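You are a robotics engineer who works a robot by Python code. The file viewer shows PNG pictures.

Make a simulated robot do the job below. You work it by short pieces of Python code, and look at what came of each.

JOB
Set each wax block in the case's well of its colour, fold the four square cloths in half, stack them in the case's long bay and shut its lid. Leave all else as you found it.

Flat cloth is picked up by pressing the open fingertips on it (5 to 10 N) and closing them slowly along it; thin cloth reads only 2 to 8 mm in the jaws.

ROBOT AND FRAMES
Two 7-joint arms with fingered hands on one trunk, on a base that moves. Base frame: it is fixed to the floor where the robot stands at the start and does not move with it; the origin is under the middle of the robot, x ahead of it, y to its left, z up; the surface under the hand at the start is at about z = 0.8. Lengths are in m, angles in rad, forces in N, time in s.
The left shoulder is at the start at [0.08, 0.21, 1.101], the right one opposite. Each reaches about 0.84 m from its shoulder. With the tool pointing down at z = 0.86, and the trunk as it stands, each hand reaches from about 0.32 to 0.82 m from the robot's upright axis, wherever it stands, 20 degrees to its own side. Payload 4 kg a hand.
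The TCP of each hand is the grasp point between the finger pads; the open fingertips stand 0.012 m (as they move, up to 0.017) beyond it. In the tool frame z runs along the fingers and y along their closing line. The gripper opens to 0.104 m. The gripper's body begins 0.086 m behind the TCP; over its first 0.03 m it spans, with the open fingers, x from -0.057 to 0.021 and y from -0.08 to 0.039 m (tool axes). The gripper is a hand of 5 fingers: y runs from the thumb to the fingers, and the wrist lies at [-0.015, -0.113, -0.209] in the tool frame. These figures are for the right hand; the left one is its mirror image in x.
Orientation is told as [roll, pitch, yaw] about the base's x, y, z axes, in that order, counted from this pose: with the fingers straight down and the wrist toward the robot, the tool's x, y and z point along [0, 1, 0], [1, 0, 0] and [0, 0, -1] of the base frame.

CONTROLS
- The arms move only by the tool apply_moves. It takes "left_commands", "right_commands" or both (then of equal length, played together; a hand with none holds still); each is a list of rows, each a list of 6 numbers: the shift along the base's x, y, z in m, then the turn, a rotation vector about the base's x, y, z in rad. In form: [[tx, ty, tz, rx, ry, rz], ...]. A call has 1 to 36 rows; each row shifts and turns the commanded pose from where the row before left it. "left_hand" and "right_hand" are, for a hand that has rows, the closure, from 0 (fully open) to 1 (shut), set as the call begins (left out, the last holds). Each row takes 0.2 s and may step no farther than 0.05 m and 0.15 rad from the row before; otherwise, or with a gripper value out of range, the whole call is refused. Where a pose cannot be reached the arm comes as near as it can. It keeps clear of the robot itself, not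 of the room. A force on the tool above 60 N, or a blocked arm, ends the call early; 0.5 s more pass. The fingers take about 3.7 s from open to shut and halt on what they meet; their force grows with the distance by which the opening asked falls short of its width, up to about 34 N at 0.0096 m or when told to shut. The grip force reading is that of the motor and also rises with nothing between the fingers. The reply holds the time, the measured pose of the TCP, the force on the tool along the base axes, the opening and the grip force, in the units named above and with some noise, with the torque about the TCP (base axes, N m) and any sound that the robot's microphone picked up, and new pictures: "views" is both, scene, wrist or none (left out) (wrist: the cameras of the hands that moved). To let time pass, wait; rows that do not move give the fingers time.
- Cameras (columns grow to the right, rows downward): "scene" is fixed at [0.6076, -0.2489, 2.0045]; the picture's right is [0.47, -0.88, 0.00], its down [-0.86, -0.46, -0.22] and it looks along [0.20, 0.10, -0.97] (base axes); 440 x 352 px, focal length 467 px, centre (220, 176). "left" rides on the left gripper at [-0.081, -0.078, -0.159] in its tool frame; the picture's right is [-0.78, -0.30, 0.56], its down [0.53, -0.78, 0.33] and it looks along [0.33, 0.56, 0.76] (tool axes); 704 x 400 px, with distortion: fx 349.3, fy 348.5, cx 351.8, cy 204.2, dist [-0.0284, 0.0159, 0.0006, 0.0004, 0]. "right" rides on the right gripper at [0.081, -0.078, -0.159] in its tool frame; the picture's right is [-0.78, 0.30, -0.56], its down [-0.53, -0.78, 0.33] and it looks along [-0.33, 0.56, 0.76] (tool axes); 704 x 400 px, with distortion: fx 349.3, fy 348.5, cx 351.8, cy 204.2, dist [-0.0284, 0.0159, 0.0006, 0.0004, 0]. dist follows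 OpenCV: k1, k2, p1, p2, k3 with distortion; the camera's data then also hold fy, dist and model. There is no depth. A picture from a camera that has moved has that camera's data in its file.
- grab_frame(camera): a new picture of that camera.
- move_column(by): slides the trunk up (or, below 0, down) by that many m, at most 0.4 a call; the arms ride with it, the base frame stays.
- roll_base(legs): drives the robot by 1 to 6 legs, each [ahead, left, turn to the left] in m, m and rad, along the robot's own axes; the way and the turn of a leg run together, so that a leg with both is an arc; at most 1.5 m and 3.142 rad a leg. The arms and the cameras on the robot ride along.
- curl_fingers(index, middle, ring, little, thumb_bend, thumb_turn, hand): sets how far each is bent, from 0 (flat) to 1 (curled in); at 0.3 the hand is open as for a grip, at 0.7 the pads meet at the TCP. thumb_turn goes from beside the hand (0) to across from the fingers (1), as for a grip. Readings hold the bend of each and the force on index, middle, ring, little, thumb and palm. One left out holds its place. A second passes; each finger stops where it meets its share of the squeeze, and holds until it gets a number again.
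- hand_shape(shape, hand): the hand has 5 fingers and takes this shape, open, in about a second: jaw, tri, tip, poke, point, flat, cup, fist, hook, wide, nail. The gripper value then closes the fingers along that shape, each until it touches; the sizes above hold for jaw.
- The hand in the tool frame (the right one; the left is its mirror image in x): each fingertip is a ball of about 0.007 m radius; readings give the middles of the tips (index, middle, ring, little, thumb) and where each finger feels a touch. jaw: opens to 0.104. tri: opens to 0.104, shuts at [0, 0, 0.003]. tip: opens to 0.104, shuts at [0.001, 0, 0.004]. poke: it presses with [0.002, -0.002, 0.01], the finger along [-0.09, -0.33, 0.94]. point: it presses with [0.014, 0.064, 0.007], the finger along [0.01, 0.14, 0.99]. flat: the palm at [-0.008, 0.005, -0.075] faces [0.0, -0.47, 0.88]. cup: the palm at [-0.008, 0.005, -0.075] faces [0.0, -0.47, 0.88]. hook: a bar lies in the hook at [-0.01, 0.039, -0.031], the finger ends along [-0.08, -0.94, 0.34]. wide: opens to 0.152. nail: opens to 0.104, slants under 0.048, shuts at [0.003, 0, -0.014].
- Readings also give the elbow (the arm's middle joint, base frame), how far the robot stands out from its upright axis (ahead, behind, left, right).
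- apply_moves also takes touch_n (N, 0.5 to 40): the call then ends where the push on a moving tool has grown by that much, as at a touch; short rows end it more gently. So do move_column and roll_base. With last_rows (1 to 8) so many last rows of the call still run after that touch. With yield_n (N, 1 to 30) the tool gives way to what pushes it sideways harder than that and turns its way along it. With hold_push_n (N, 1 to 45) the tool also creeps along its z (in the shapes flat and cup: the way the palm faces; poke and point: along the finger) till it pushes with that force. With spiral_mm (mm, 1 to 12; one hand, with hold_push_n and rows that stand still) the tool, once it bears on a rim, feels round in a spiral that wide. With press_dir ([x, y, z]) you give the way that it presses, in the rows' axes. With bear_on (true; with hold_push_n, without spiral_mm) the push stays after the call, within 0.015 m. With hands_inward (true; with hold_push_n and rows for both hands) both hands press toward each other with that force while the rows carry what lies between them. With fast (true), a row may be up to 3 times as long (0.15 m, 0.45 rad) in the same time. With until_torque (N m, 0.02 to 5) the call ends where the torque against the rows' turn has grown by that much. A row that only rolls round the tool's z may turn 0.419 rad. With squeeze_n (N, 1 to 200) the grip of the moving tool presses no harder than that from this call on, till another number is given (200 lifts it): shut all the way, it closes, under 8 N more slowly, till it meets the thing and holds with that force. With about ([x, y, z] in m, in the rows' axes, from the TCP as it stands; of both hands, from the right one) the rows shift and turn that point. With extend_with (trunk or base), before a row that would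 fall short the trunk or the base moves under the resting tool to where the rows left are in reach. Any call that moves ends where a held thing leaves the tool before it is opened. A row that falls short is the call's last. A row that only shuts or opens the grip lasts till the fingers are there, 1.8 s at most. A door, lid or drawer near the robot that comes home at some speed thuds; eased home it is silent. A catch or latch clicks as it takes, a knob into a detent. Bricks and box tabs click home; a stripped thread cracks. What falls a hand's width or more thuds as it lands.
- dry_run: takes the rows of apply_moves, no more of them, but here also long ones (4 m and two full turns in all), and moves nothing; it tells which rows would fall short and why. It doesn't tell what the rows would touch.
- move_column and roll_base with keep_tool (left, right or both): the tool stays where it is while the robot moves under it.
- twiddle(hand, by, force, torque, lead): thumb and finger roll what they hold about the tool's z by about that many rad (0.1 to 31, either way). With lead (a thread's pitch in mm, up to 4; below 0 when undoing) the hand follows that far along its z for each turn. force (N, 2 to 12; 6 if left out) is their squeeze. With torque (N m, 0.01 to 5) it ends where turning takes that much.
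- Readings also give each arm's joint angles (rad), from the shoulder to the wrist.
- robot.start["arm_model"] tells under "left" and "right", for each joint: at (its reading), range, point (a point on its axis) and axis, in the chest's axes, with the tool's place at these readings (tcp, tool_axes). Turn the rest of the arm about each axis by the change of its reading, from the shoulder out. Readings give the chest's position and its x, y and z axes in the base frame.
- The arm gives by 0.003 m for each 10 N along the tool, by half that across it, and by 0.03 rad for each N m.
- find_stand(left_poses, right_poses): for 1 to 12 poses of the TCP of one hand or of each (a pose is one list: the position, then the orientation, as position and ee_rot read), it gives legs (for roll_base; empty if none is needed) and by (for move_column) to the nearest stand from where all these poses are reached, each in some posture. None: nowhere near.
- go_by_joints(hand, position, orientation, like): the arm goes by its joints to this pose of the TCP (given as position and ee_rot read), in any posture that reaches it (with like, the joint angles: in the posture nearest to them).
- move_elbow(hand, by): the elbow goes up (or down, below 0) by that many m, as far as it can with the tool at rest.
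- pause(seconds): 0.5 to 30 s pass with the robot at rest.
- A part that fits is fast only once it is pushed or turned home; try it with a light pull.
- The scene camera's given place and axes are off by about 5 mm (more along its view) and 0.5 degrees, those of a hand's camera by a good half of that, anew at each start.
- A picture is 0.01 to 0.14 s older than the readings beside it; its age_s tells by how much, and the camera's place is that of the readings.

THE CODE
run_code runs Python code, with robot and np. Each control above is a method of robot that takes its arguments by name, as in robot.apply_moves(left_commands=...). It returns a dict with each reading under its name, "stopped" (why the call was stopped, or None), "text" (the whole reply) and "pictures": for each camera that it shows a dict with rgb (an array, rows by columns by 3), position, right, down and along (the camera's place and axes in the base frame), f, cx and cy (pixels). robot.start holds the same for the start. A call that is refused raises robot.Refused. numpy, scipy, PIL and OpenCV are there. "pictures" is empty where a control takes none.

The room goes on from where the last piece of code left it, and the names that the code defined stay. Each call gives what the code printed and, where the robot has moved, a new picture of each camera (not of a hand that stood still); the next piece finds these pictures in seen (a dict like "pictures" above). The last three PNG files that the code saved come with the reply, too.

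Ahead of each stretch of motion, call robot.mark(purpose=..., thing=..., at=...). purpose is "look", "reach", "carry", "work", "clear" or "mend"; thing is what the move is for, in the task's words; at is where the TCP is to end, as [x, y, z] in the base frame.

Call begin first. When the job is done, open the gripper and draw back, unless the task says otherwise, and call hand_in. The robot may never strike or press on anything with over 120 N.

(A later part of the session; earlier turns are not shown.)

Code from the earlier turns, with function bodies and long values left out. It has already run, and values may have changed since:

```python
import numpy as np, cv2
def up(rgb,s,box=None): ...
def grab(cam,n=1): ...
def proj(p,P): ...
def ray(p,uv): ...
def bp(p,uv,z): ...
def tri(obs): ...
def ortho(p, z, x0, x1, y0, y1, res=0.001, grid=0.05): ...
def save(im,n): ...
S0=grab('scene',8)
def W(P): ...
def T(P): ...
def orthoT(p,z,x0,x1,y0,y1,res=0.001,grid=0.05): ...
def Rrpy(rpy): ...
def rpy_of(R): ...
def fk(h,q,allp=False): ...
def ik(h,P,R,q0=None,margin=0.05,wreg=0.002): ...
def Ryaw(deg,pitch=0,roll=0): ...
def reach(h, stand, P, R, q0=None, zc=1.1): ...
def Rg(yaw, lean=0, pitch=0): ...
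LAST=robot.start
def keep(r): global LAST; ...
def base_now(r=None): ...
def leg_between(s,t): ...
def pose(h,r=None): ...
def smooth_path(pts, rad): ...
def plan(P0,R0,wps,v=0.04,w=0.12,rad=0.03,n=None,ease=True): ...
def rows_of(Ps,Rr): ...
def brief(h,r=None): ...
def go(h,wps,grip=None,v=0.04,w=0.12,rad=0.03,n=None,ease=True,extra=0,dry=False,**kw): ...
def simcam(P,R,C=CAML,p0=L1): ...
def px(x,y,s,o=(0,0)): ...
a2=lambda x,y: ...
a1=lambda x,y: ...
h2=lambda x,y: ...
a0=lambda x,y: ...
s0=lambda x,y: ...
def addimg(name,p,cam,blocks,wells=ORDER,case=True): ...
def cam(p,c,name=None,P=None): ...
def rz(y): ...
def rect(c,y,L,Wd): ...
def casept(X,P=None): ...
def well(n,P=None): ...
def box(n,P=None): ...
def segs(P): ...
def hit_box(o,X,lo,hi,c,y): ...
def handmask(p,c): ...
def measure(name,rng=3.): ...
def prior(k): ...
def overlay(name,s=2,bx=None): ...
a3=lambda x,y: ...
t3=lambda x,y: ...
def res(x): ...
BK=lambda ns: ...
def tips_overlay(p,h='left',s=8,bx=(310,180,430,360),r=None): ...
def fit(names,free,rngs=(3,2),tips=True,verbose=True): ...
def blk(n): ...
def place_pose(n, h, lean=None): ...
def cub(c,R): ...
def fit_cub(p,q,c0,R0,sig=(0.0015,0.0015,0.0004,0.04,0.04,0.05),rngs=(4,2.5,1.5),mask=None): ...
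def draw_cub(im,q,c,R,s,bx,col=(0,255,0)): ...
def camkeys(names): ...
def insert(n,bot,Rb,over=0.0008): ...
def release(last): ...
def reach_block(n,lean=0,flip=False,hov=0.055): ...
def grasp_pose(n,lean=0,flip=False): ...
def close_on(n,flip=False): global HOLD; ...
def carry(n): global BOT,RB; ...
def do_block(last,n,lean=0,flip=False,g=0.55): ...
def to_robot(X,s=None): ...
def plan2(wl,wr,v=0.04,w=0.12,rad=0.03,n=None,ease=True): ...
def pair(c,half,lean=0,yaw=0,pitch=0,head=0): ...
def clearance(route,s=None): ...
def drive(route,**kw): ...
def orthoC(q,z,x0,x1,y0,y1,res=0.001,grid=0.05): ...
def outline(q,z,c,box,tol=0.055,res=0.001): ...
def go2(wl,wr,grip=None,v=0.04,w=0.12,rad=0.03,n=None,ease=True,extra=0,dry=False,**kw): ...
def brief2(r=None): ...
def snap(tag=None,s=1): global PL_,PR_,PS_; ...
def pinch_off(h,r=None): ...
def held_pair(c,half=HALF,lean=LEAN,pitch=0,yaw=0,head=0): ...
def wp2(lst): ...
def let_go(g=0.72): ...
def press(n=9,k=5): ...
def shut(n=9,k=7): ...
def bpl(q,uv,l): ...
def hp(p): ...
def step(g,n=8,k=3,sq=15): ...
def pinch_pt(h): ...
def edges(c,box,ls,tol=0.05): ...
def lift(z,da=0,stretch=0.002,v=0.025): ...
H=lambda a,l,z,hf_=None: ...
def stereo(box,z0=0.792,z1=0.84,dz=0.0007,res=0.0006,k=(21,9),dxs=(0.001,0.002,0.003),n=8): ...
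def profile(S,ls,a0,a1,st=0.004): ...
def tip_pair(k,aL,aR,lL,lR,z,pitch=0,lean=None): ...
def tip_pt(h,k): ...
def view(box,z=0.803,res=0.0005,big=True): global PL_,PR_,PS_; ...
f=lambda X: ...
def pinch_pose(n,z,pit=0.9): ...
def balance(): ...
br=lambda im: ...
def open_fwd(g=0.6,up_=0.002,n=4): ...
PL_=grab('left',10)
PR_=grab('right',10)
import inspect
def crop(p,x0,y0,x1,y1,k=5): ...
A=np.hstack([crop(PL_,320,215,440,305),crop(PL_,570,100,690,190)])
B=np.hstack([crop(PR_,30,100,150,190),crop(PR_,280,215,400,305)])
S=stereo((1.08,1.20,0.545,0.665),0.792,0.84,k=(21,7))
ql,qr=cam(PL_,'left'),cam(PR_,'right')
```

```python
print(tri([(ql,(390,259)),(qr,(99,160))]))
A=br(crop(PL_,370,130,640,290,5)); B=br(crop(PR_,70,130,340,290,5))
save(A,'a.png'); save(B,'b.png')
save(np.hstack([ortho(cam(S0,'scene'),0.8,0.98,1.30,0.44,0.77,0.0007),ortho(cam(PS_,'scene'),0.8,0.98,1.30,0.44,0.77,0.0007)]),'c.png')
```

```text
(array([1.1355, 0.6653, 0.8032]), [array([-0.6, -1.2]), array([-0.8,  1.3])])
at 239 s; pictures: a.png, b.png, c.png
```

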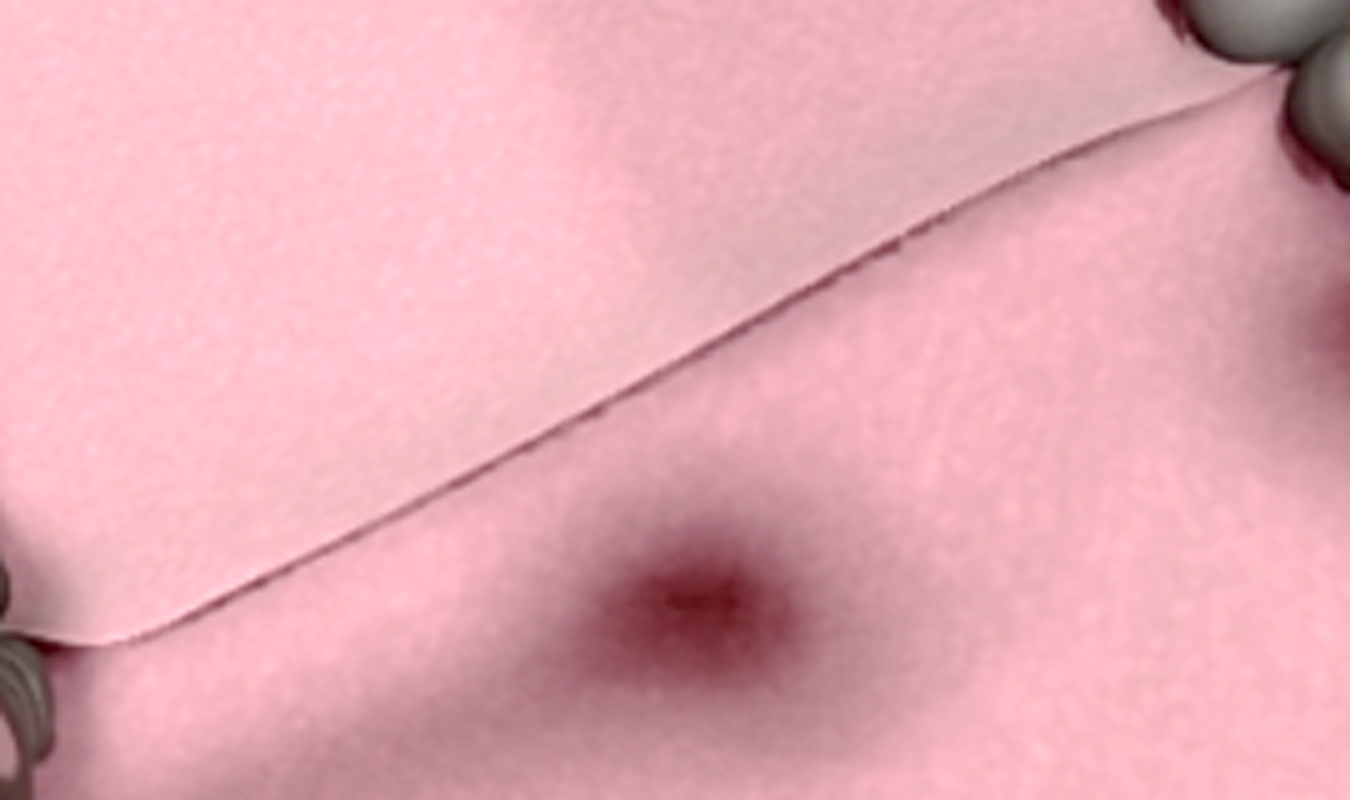

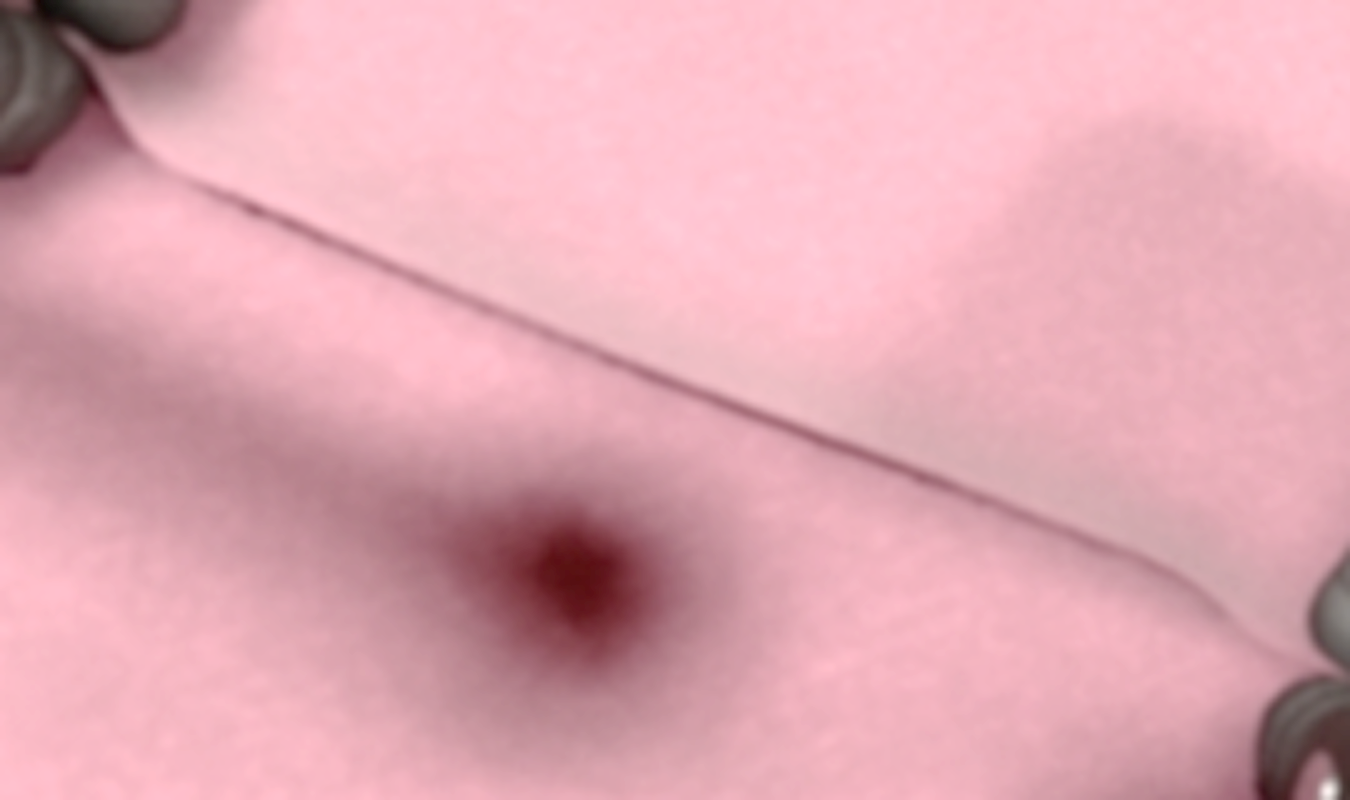

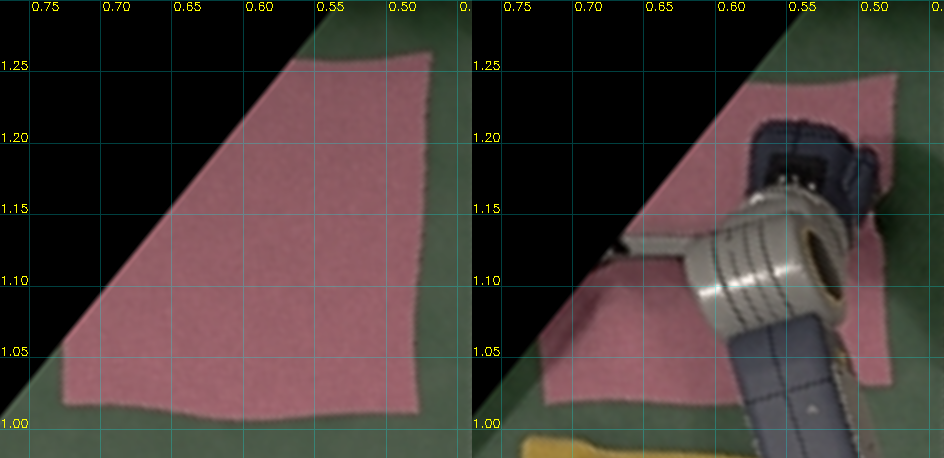

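```python
shut(8,4)
robot.mark(purpose="work",thing="pink cloth (fold)",at=W(np.array([1.138,0.68,0.85])).tolist())
c,hf=lift(0.85)
view((0.98,1.30,0.44,0.77),0.80)
```

```text
left t=240.6 P [1.14   0.68   0.8107] rpy [-13.1   0.9   0.1] F [ 1.4 -0.9  6.7] open 0.009 grip 15.2 ff [0.6, 0.0, 0.1, 0.0, 0.0, 0.0]
right t=240.6 P [1.1362 0.5293 0.8105] rpy [13.2  0.4  0. ] F [2.  1.6 9.4] open 0.007 grip 14.9 ff [0.1, 0.0, 0.0, 0.0, 0.3, 0.1]
[-0.0023 -0.0001  0.0024] [ 0.0018 -0.0011  0.0024]
left t=242.0 P [1.1375 0.682  0.8479] rpy [-12.7  -0.3   0.1] F [ 1.5 -2.7  2.9] open 0.0042 grip 6.9 ff [0.1, 0.0, 0.1, 0.0, 0.0, 0.0]
right t=242.0 P [1.1374 0.5259 0.8471] rpy [12.8  0.5 -0.1] F [3.1 0.8 0.4] open 0.0048 grip 6.6 ff [0.1, 0.1, 0.0, 0.0, 0.1, 0.0]
at 242 s; pictures: scene, right, left, a.png, c.png
```

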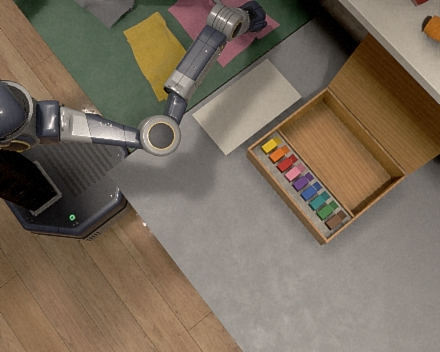

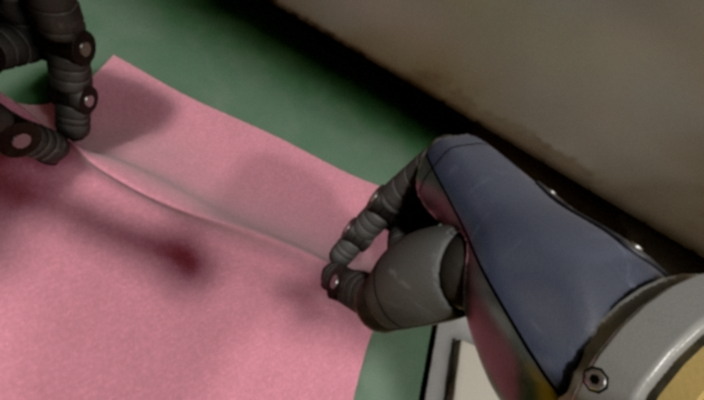

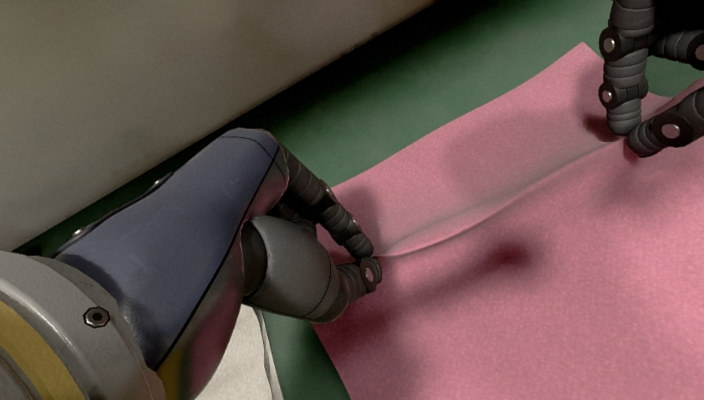

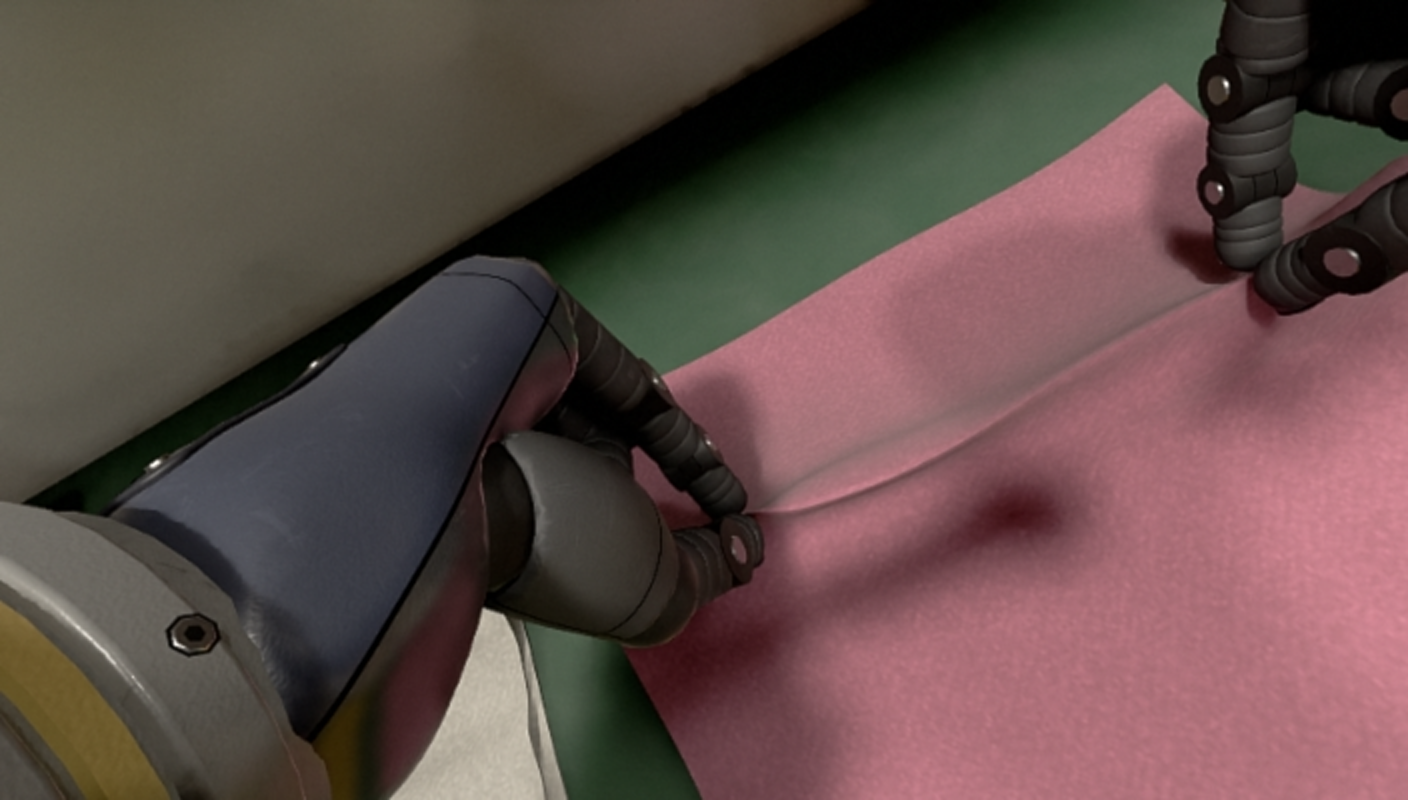

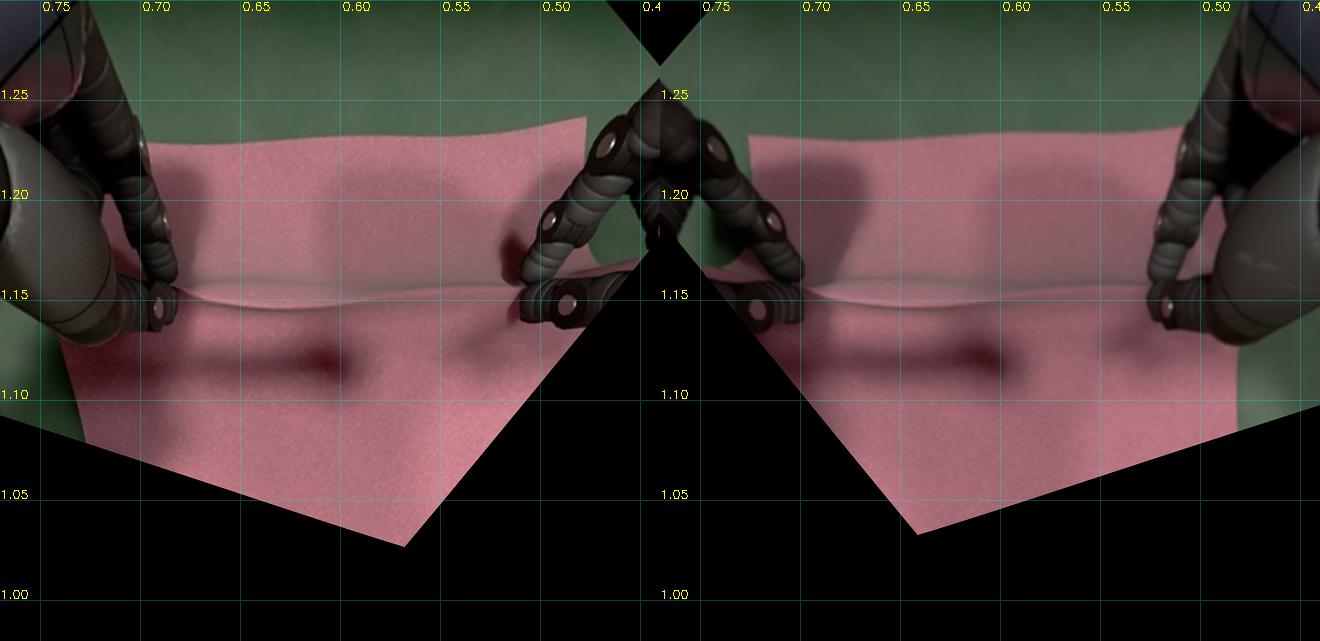

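```python
robot.mark(purpose="work",thing="pink cloth (fold)",at=W(np.array([1.03,0.68,1.0])).tolist())
wl,wr=wp2([H(1.135,c[1],0.93),H(1.03,c[1],1.0)])
r=go2(wl,wr,v=0.03,extra=1)
view((0.9,1.22,0.44,0.77),0.80)
save(up(PS_['rgb'][0:140,100:330],5),'b.png')
print(LAST['left_elbow'] if 'left_elbow' in LAST else [k for k in LAST])
```

```text
left t=244.1 P [1.0313 0.6798 1.0016] rpy [-13.    0.1  -0.3] F [ 0.3 -2.6  0. ] open 0.0038 grip 6.5 ff [0.0, 0.0, 0.0, 0.0, 0.1, 0.0]
right t=244.1 P [1.0299 0.5268 1.0009] rpy [13.3  0.1  0.2] F [3.5 0.5 0.4] open 0.0 grip 9.6 ff [0.0, 0.1, 0.0, 0.1, 0.0, 0.0]
   >> stopped in row 9 (right hand): the held thing left the tool; the commanded pose is now the measured one
[1.148, 0.611, 1.107]
at 245 s; pictures: scene, right, left, a.png, c.png, b.png
```

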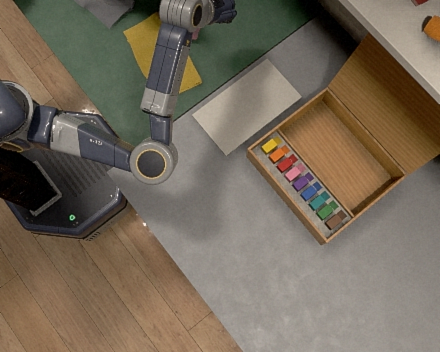

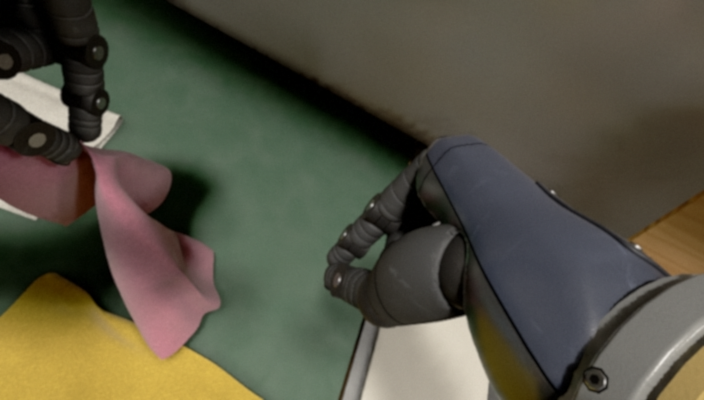

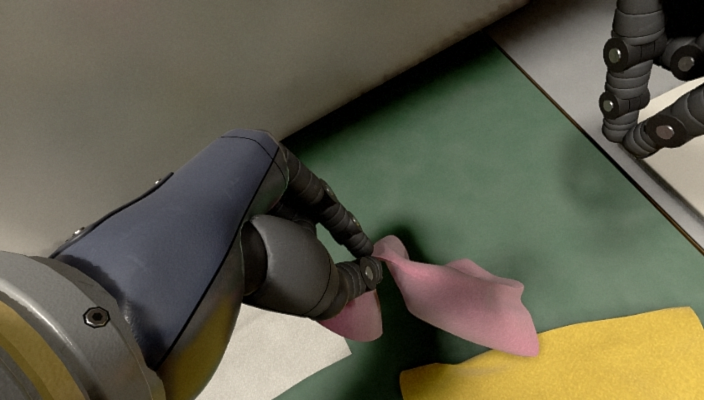

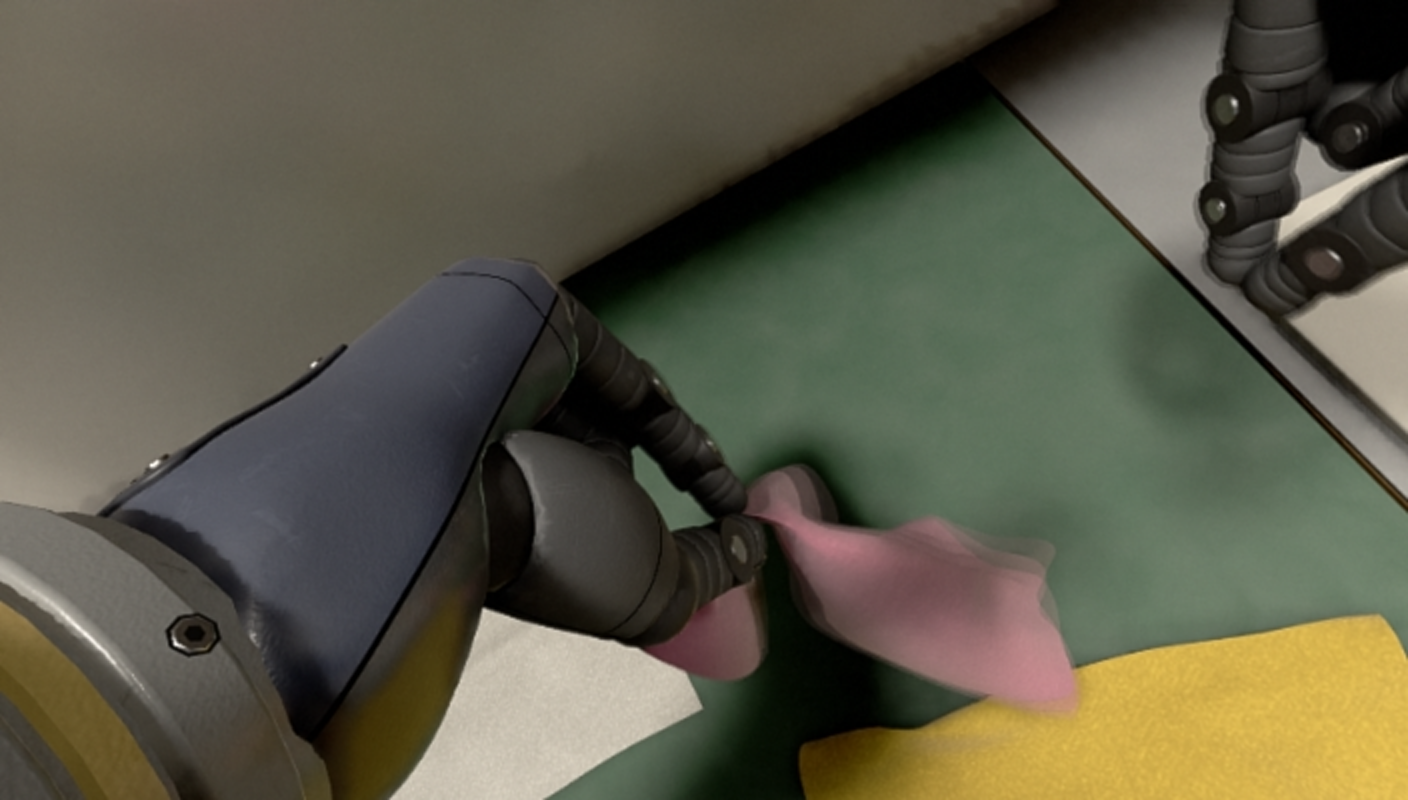

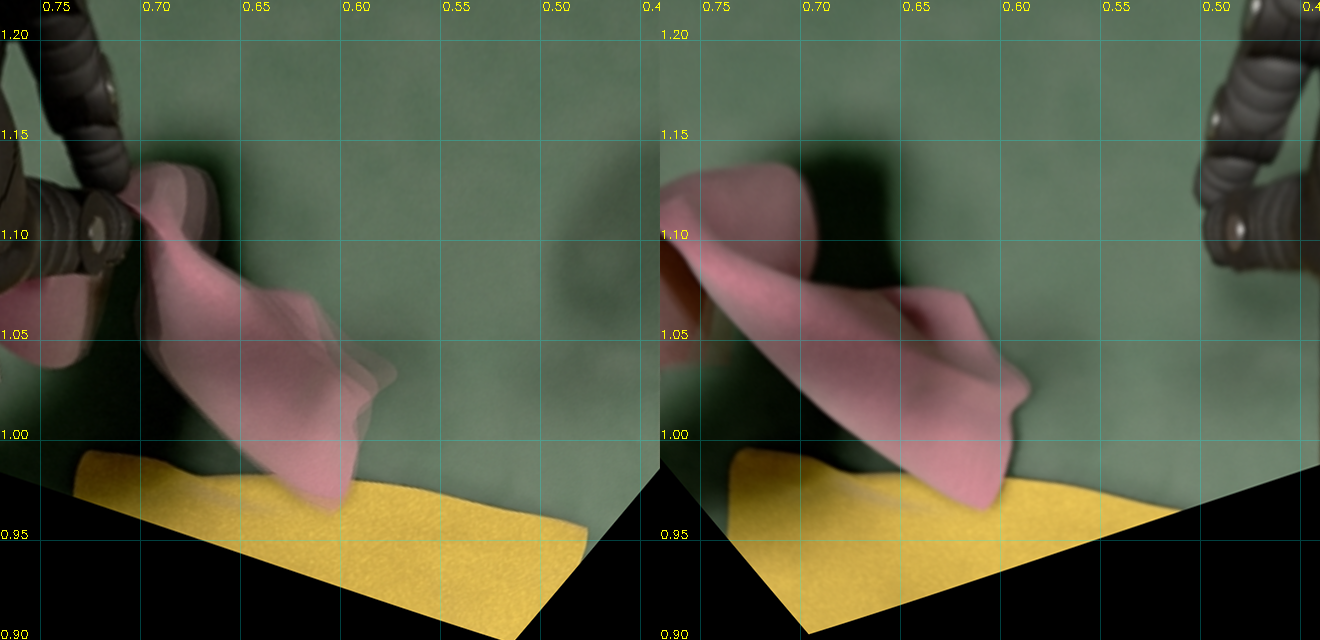

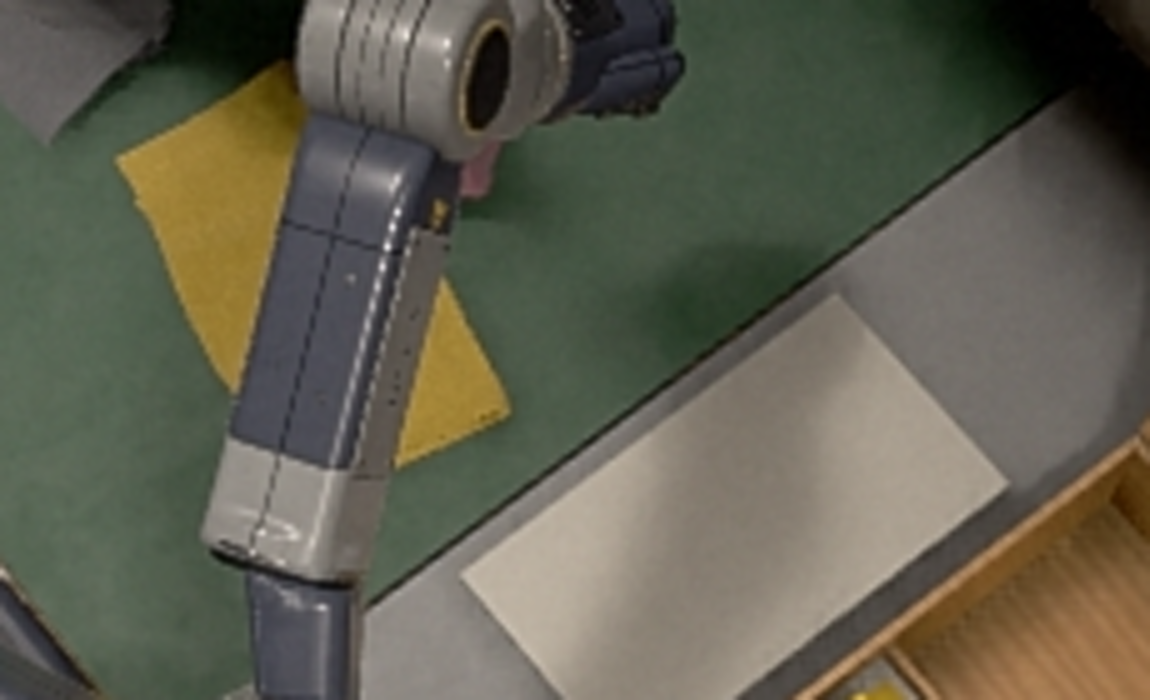

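```python
PL_=grab('left',8); PR_=grab('right',8)
save(br(crop(PL_,300,200,580,400,5)),'a.png'); save(br(crop(PR_,0,120,280,380,4)),'b.png')
ql,qr=cam(PL_,'left'),cam(PR_,'right'); print(ql['position'],qr['position'])
brief2(); print(LAST['left_fingertips'][::4],LAST['right_fingertips'][::4])
```

```text
[0.9488 0.6406 1.1751] [0.9546 0.5652 1.1749]
left t=244.1 P [1.0313 0.6798 1.0016] rpy [-13.    0.1  -0.3] F [ 0.3 -2.6  0. ] open 0.0038 grip 6.5 ff [0.0, 0.0, 0.0, 0.0, 0.1, 0.0]
right t=244.1 P [1.0299 0.5268 1.0009] rpy [13.3  0.1  0.2] F [3.5 0.5 0.4] open 0.0 grip 9.6 ff [0.0, 0.1, 0.0, 0.1, 0.0, 0.0]
   >> stopped in row 9 (right hand): the held thing left the tool; the commanded pose is now the measured one
[[-0.0031, 0.0063, 0.0044], [-0.0023, -0.0076, 0.0017]] [[0.0024, 0.0061, 0.005], [0.0002, -0.0071, 0.0025]]
at 246 s; pictures: a.png, b.png
```

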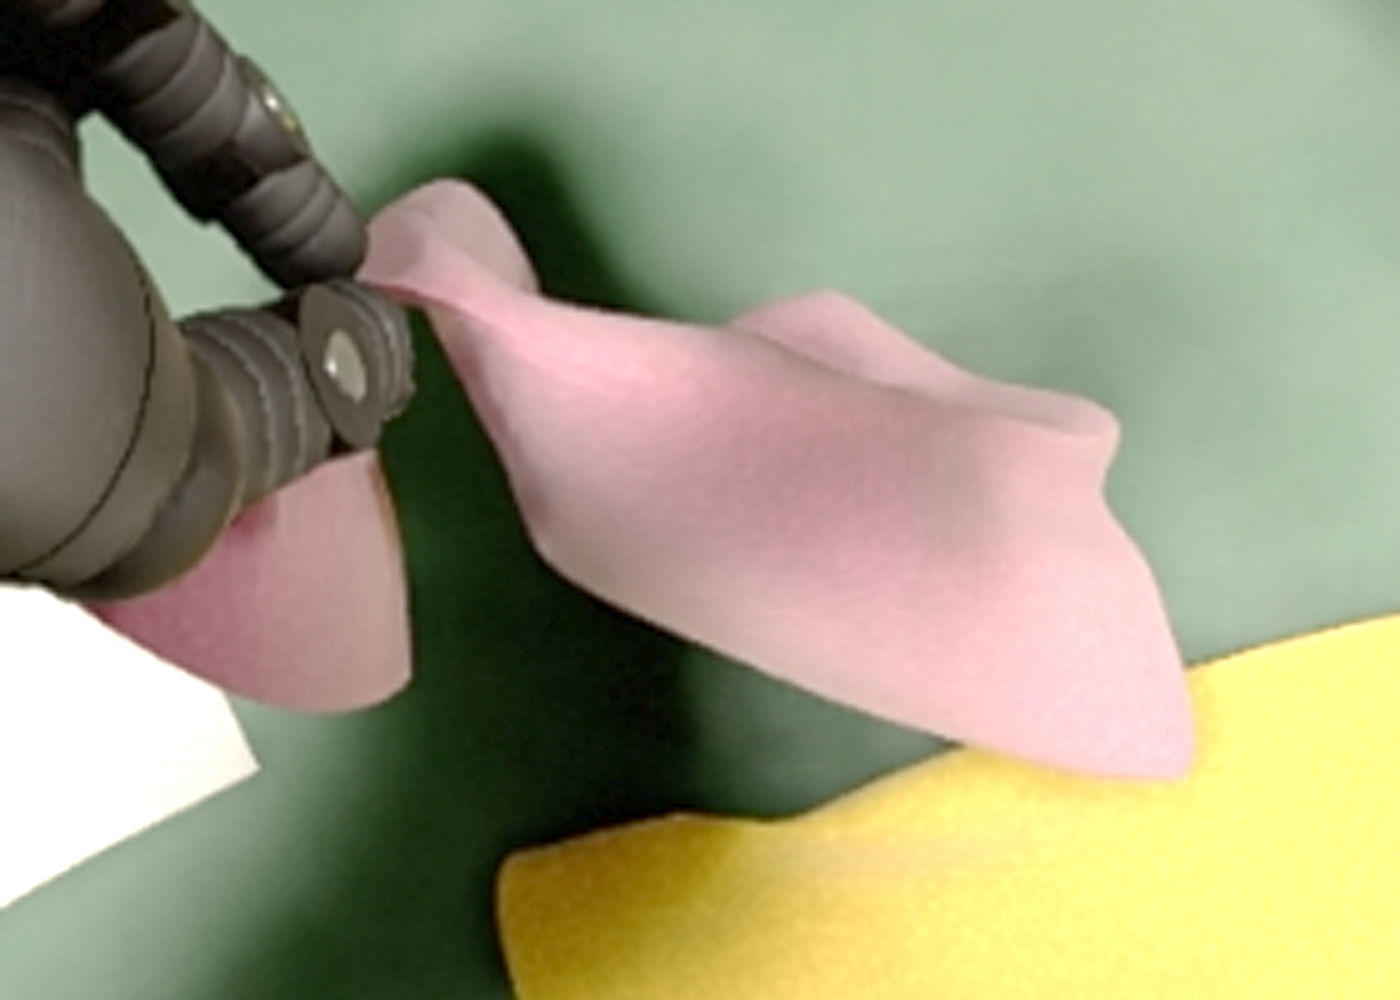

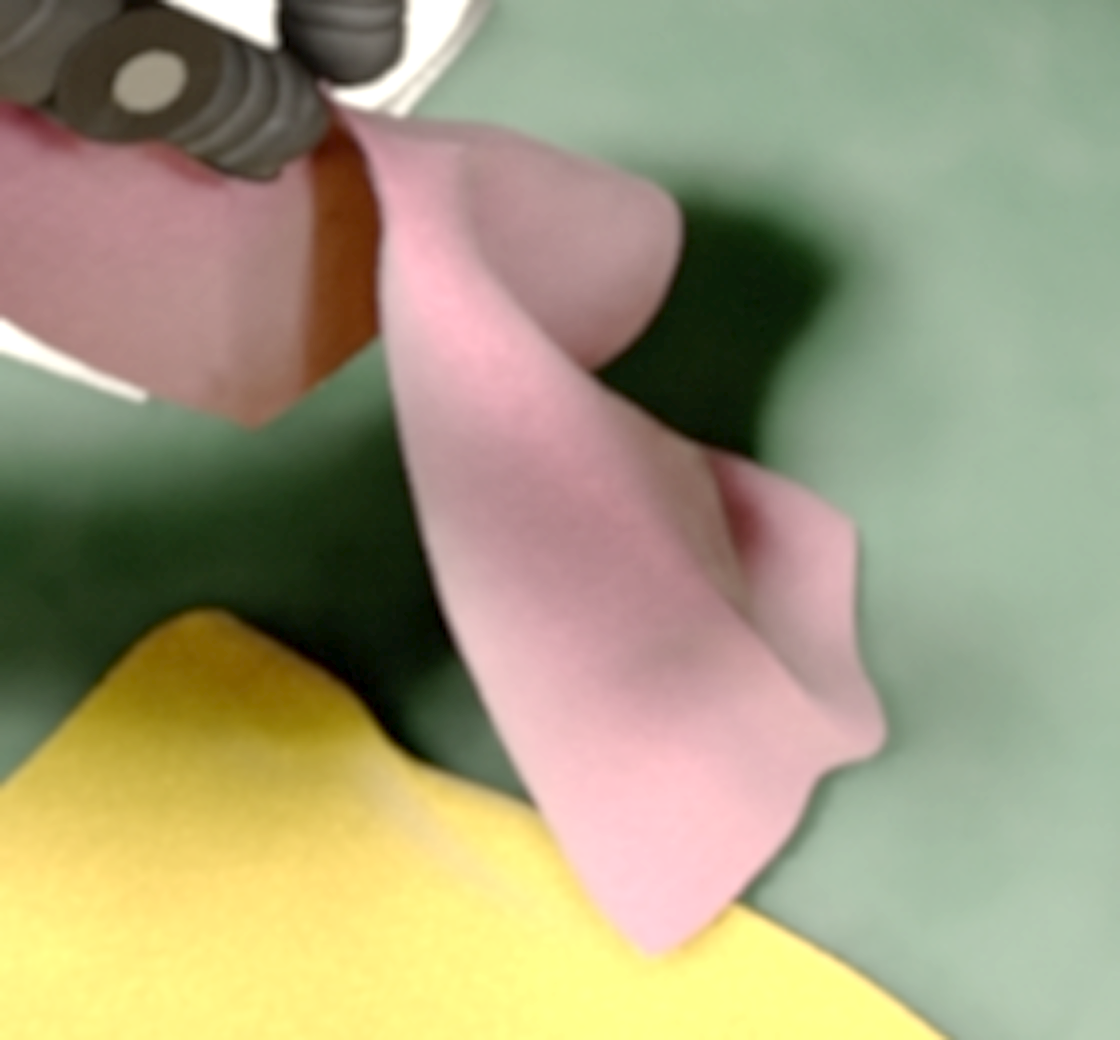

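```python
def rays(p,U,V):
    x=(U-p['cx'])/p['f']; y=(V-p['cy'])/p.get('fy',p['f']); k1,k2,p1,p2,k3=p['dist']; x0,y0=x,y
    for i in range(8):
        r2=x*x+y*y; s=1+k1*r2+k2*r2*r2
        x,y=(x0-2*p1*x*y-p2*(r2+2*x*x))/s,(y0-p1*(r2+2*y*y)-2*p2*x*y)/s
    return x[...,None]*np.array(p['right'])+y[...,None]*np.array(p['down'])+np.array(p['along'])
def sweep(A,B,qa,qb,roi,z0,z1,dz=0.0015,k=11,dx=0.002,mask=None,s1=1.0,s2=6):
    x0,y0,x1,y1=roi; U,V=np.meshgrid(np.arange(x0,x1,0.5),np.arange(y0,y1,0.5)); D=rays(qa,U,V); o=np.array(qa['position'])
    f=lambda p:(lambda g:cv2.GaussianBlur(g,(0,0),s1)-cv2.GaussianBlur(g,(0,0),s2))(np.log(p['rgb'].astype(np.float32).mean(2)+8))*100
    a=cv2.remap(f(A),U.astype(np.float32),V.astype(np.float32),1); gb=f(B); zs=np.arange(z0,z1,dz); vol=[]; K=(2*k+1,2*k+1)
    for z in zs:
        X=o+D*((z-o[2])/D[...,2:3]); u=proj(qb,X+[dx,0,0]).astype(np.float32); b=cv2.remap(gb,u[...,0],u[...,1],1)
        ma,mb=cv2.blur(a,K),cv2.blur(b,K)
        vol.append((cv2.blur(a*b,K)-ma*mb)/np.sqrt(np.maximum((cv2.blur(a*a,K)-ma*ma)*(cv2.blur(b*b,K)-mb*mb),0)+1e-4))
    vol=np.array(vol); Zm=zs[vol.argmax(0)]; C=vol.max(0); X=o+D*((Zm-o[2])/D[...,2])[...,None]
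    col=cv2.applyColorMap(np.clip((Zm-z0)/(z1-z0)*255,0,255).astype(np.uint8),cv2.COLORMAP_TURBO)[...,::-1].copy(); col[C<0.6]=0
    tex=cv2.remap(A['rgb'],U.astype(np.float32),V.astype(np.float32),1)
    return X,C,np.hstack([br(tex),col])
A16=grab('left',24); B16=grab('right',24)
X,C,im=sweep(A16,B16,ql,qr,(360,220,560,370),0.79,1.01,s1=0.7,s2=2.5,k=13)
save(up(im,2),'a.png')
L5_=lambda x,y:(300+x/5,200+y/5); R4_=lambda x,y:(x/4,120+y/4)
for nm,a,b in [('ridge end',(1118,425),(885,738)),('notch',(1103,490),(820,775)),('far tip',(832,290),(856,522)),('near tip',(1185,776),(655,955)),('far lobe',(450,180),(675,195)),('left corner',(410,680),(255,428))]:
    print(nm,tri([(ql,L5_(*a)),(qr,R4_(*b))]))
```

```text
ridge end (array([1.0219, 0.5834, 0.8178]), [array([-1.2, -1.9]), array([-0.9,  1.9])])
notch (array([1.0102, 0.5924, 0.8207]), [array([-0. , -0.1]), array([-0. ,  0.1])])
far tip (array([1.0707, 0.6165, 0.8071]), [array([-0.5, -0.8]), array([-0.4,  0.9])])
near tip (array([0.9645, 0.6049, 0.8143]), [array([-0.7, -1. ]), array([-0.6,  1.1])])
far lobe (array([1.0911, 0.6716, 0.8915]), [array([-0.7, -1.2]), array([-0.7,  1.4])])
left corner (array([1.0202, 0.7166, 0.8637]), [array([-0.5, -1.1]), array([-0.8,  1.2])])
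at 246 s; pictures: a.png
```

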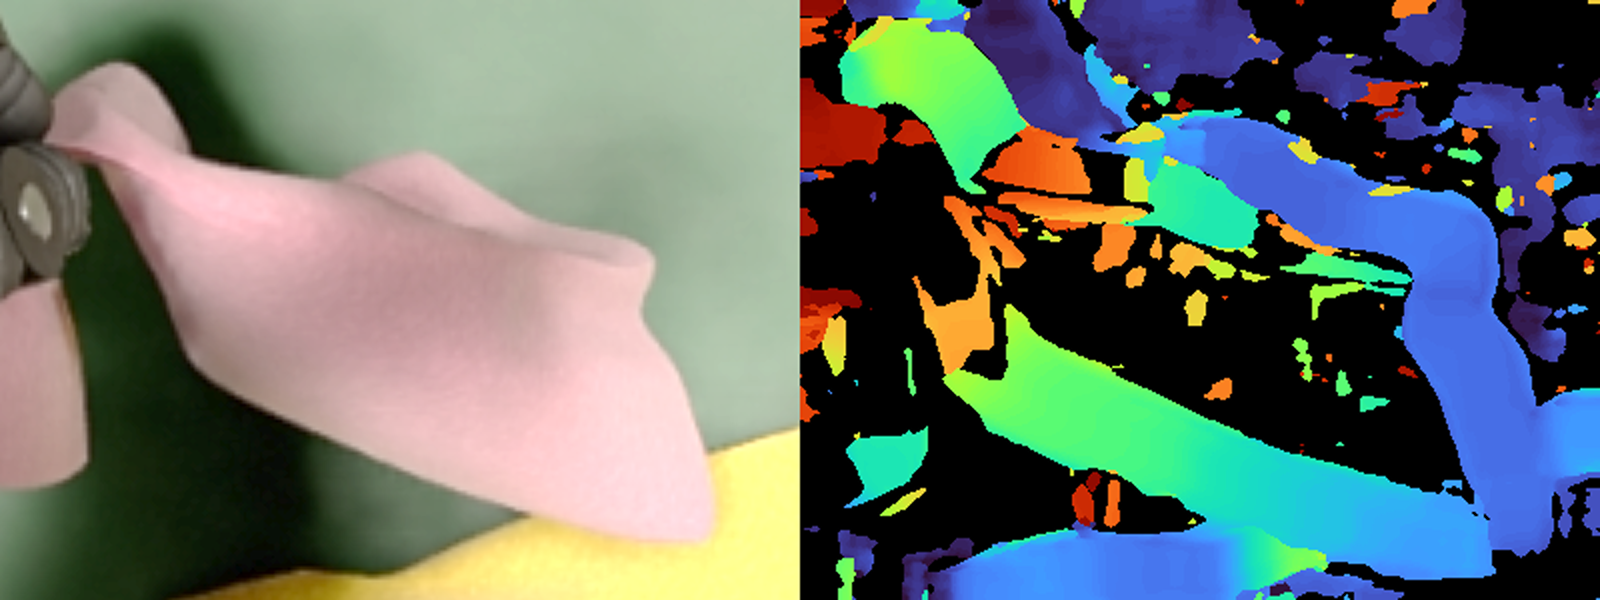

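```python
robot.mark(purpose="mend",thing="pink cloth",at=W(np.array([1.09,0.545,1.05])).tolist())
RL,RR=Rg(0,-13,0),Rg(0,13,0)
wl=[(np.array([1.04,0.665,1.052]),RL),(np.array([1.09,0.545,1.05]),RL)]
wr=[(np.array([1.04,0.505,1.052]),RR),(np.array([1.09,0.385,1.05]),RR)]
go2(wl,wr,v=0.022,dry=True)
r=go2(wl,wr,v=0.022,extra=1,right_hand=0.55)
PL_=grab('left',4); PR_=grab('right',4)
save(br(crop(PL_,280,180,580,400,4)),'a.png'); save(br(crop(PR_,0,100,280,380,4)),'b.png')
```

```text
10 ['every row is in reach']
left t=249.0 P [1.0898 0.5447 1.05  ] rpy [-13.2  -0.1   0.1] F [ 0.7 -1.   0.2] open 0.0042 grip 6.5 ff [0.0, 0.0, 0.1, 0.1, 0.0, 0.0]
right t=249.0 P [1.0897 0.3848 1.0495] rpy [13.  -0.2  0.2] F [1.5 2.5 1.7] open 0.0477 grip 0.0 ff [0.0, 0.0, 0.1, 0.0, 0.0, 0.0]
at 250 s; pictures: scene, right, left, a.png, b.png
```

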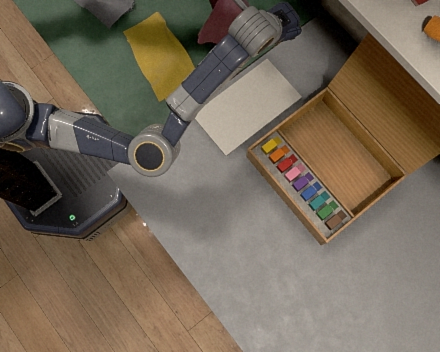

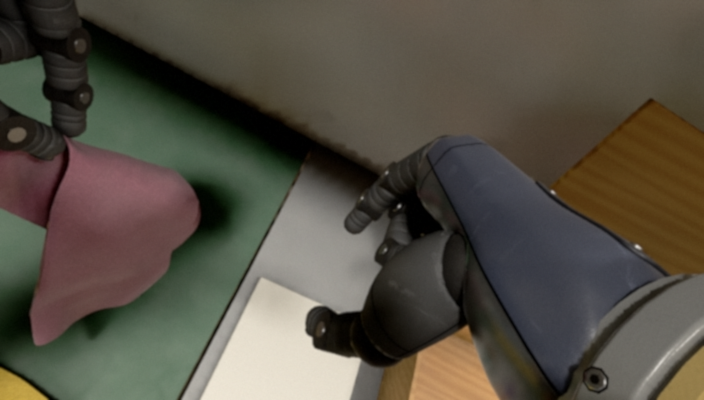

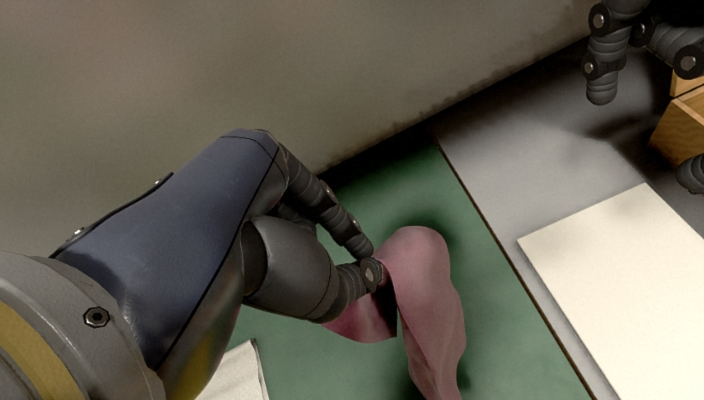

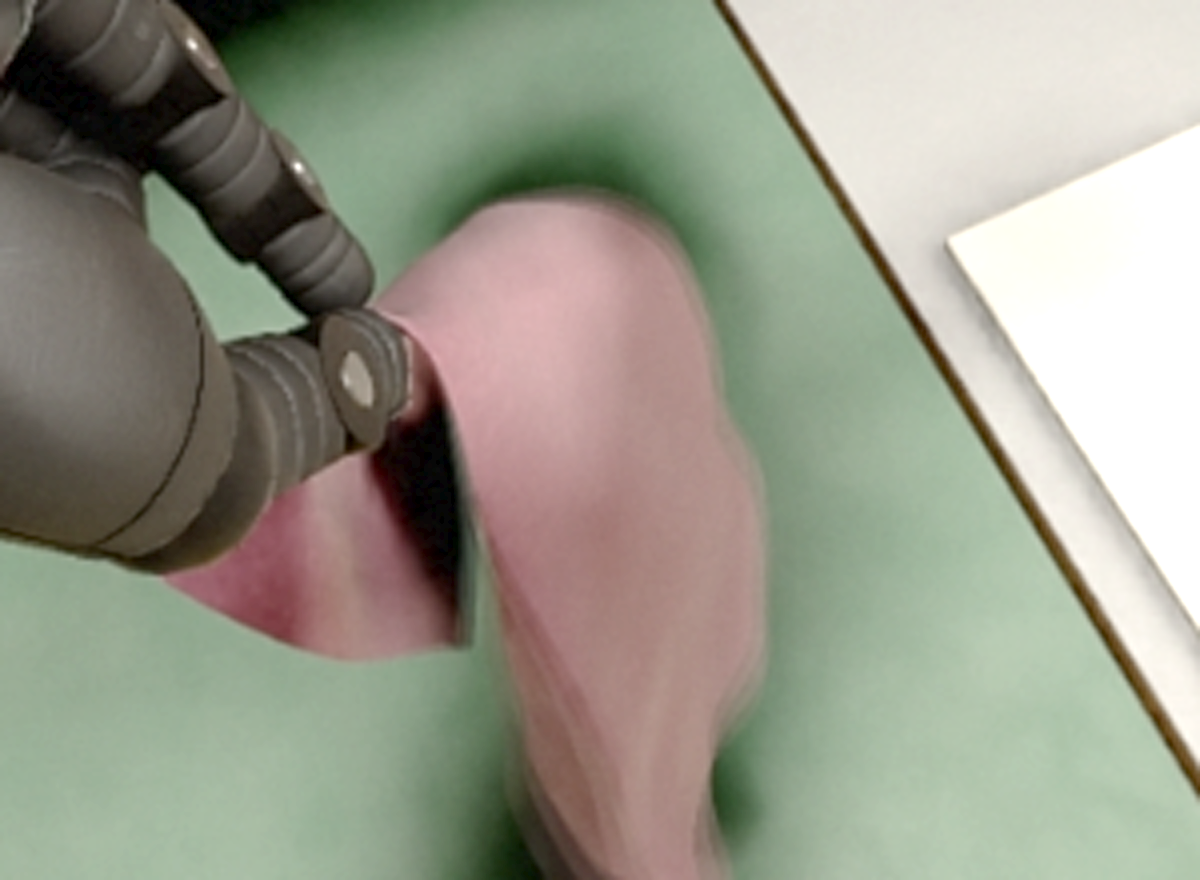

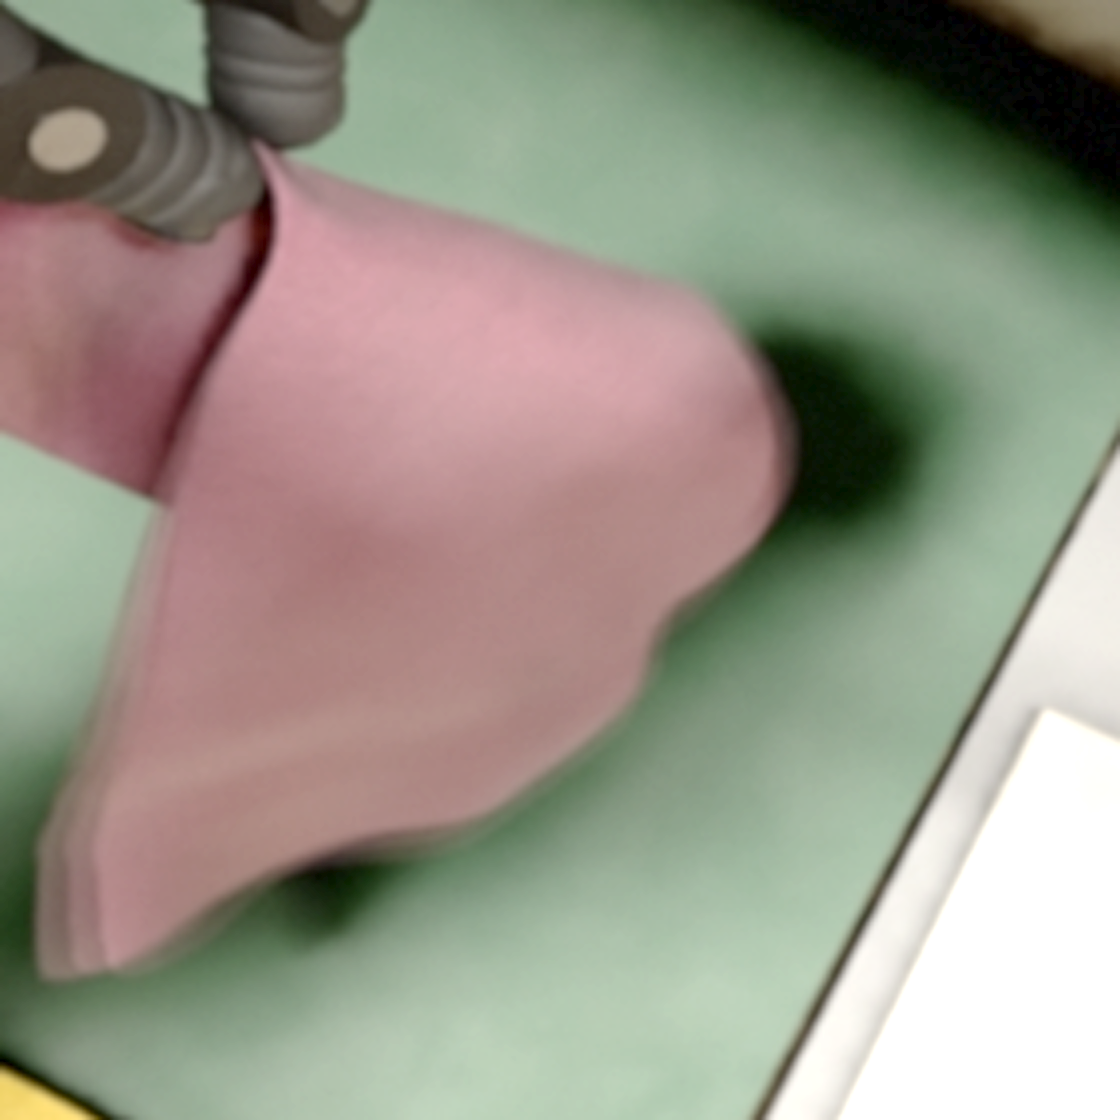

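```python
for i in range(3): grab('scene',6)
PL_=grab('left',8); PR_=grab('right',8); PS_=grab('scene',8)
save(br(crop(PL_,280,180,580,400,4)),'a.png'); save(br(crop(PR_,0,100,280,380,4)),'b.png'); save(br(crop(PS_,170,0,290,80,9)),'c.png')
ql,qr,qs=cam(PL_,'left'),cam(PR_,'right'),cam(PS_,'scene'); print(ql['position'],qr['position'],qs['position'])
```

```text
[1.0067 0.5053 1.2233] [1.0133 0.4242 1.2227] [0.6533 0.0107 2.0102]
at 252 s; pictures: a.png, b.png, c.png
```

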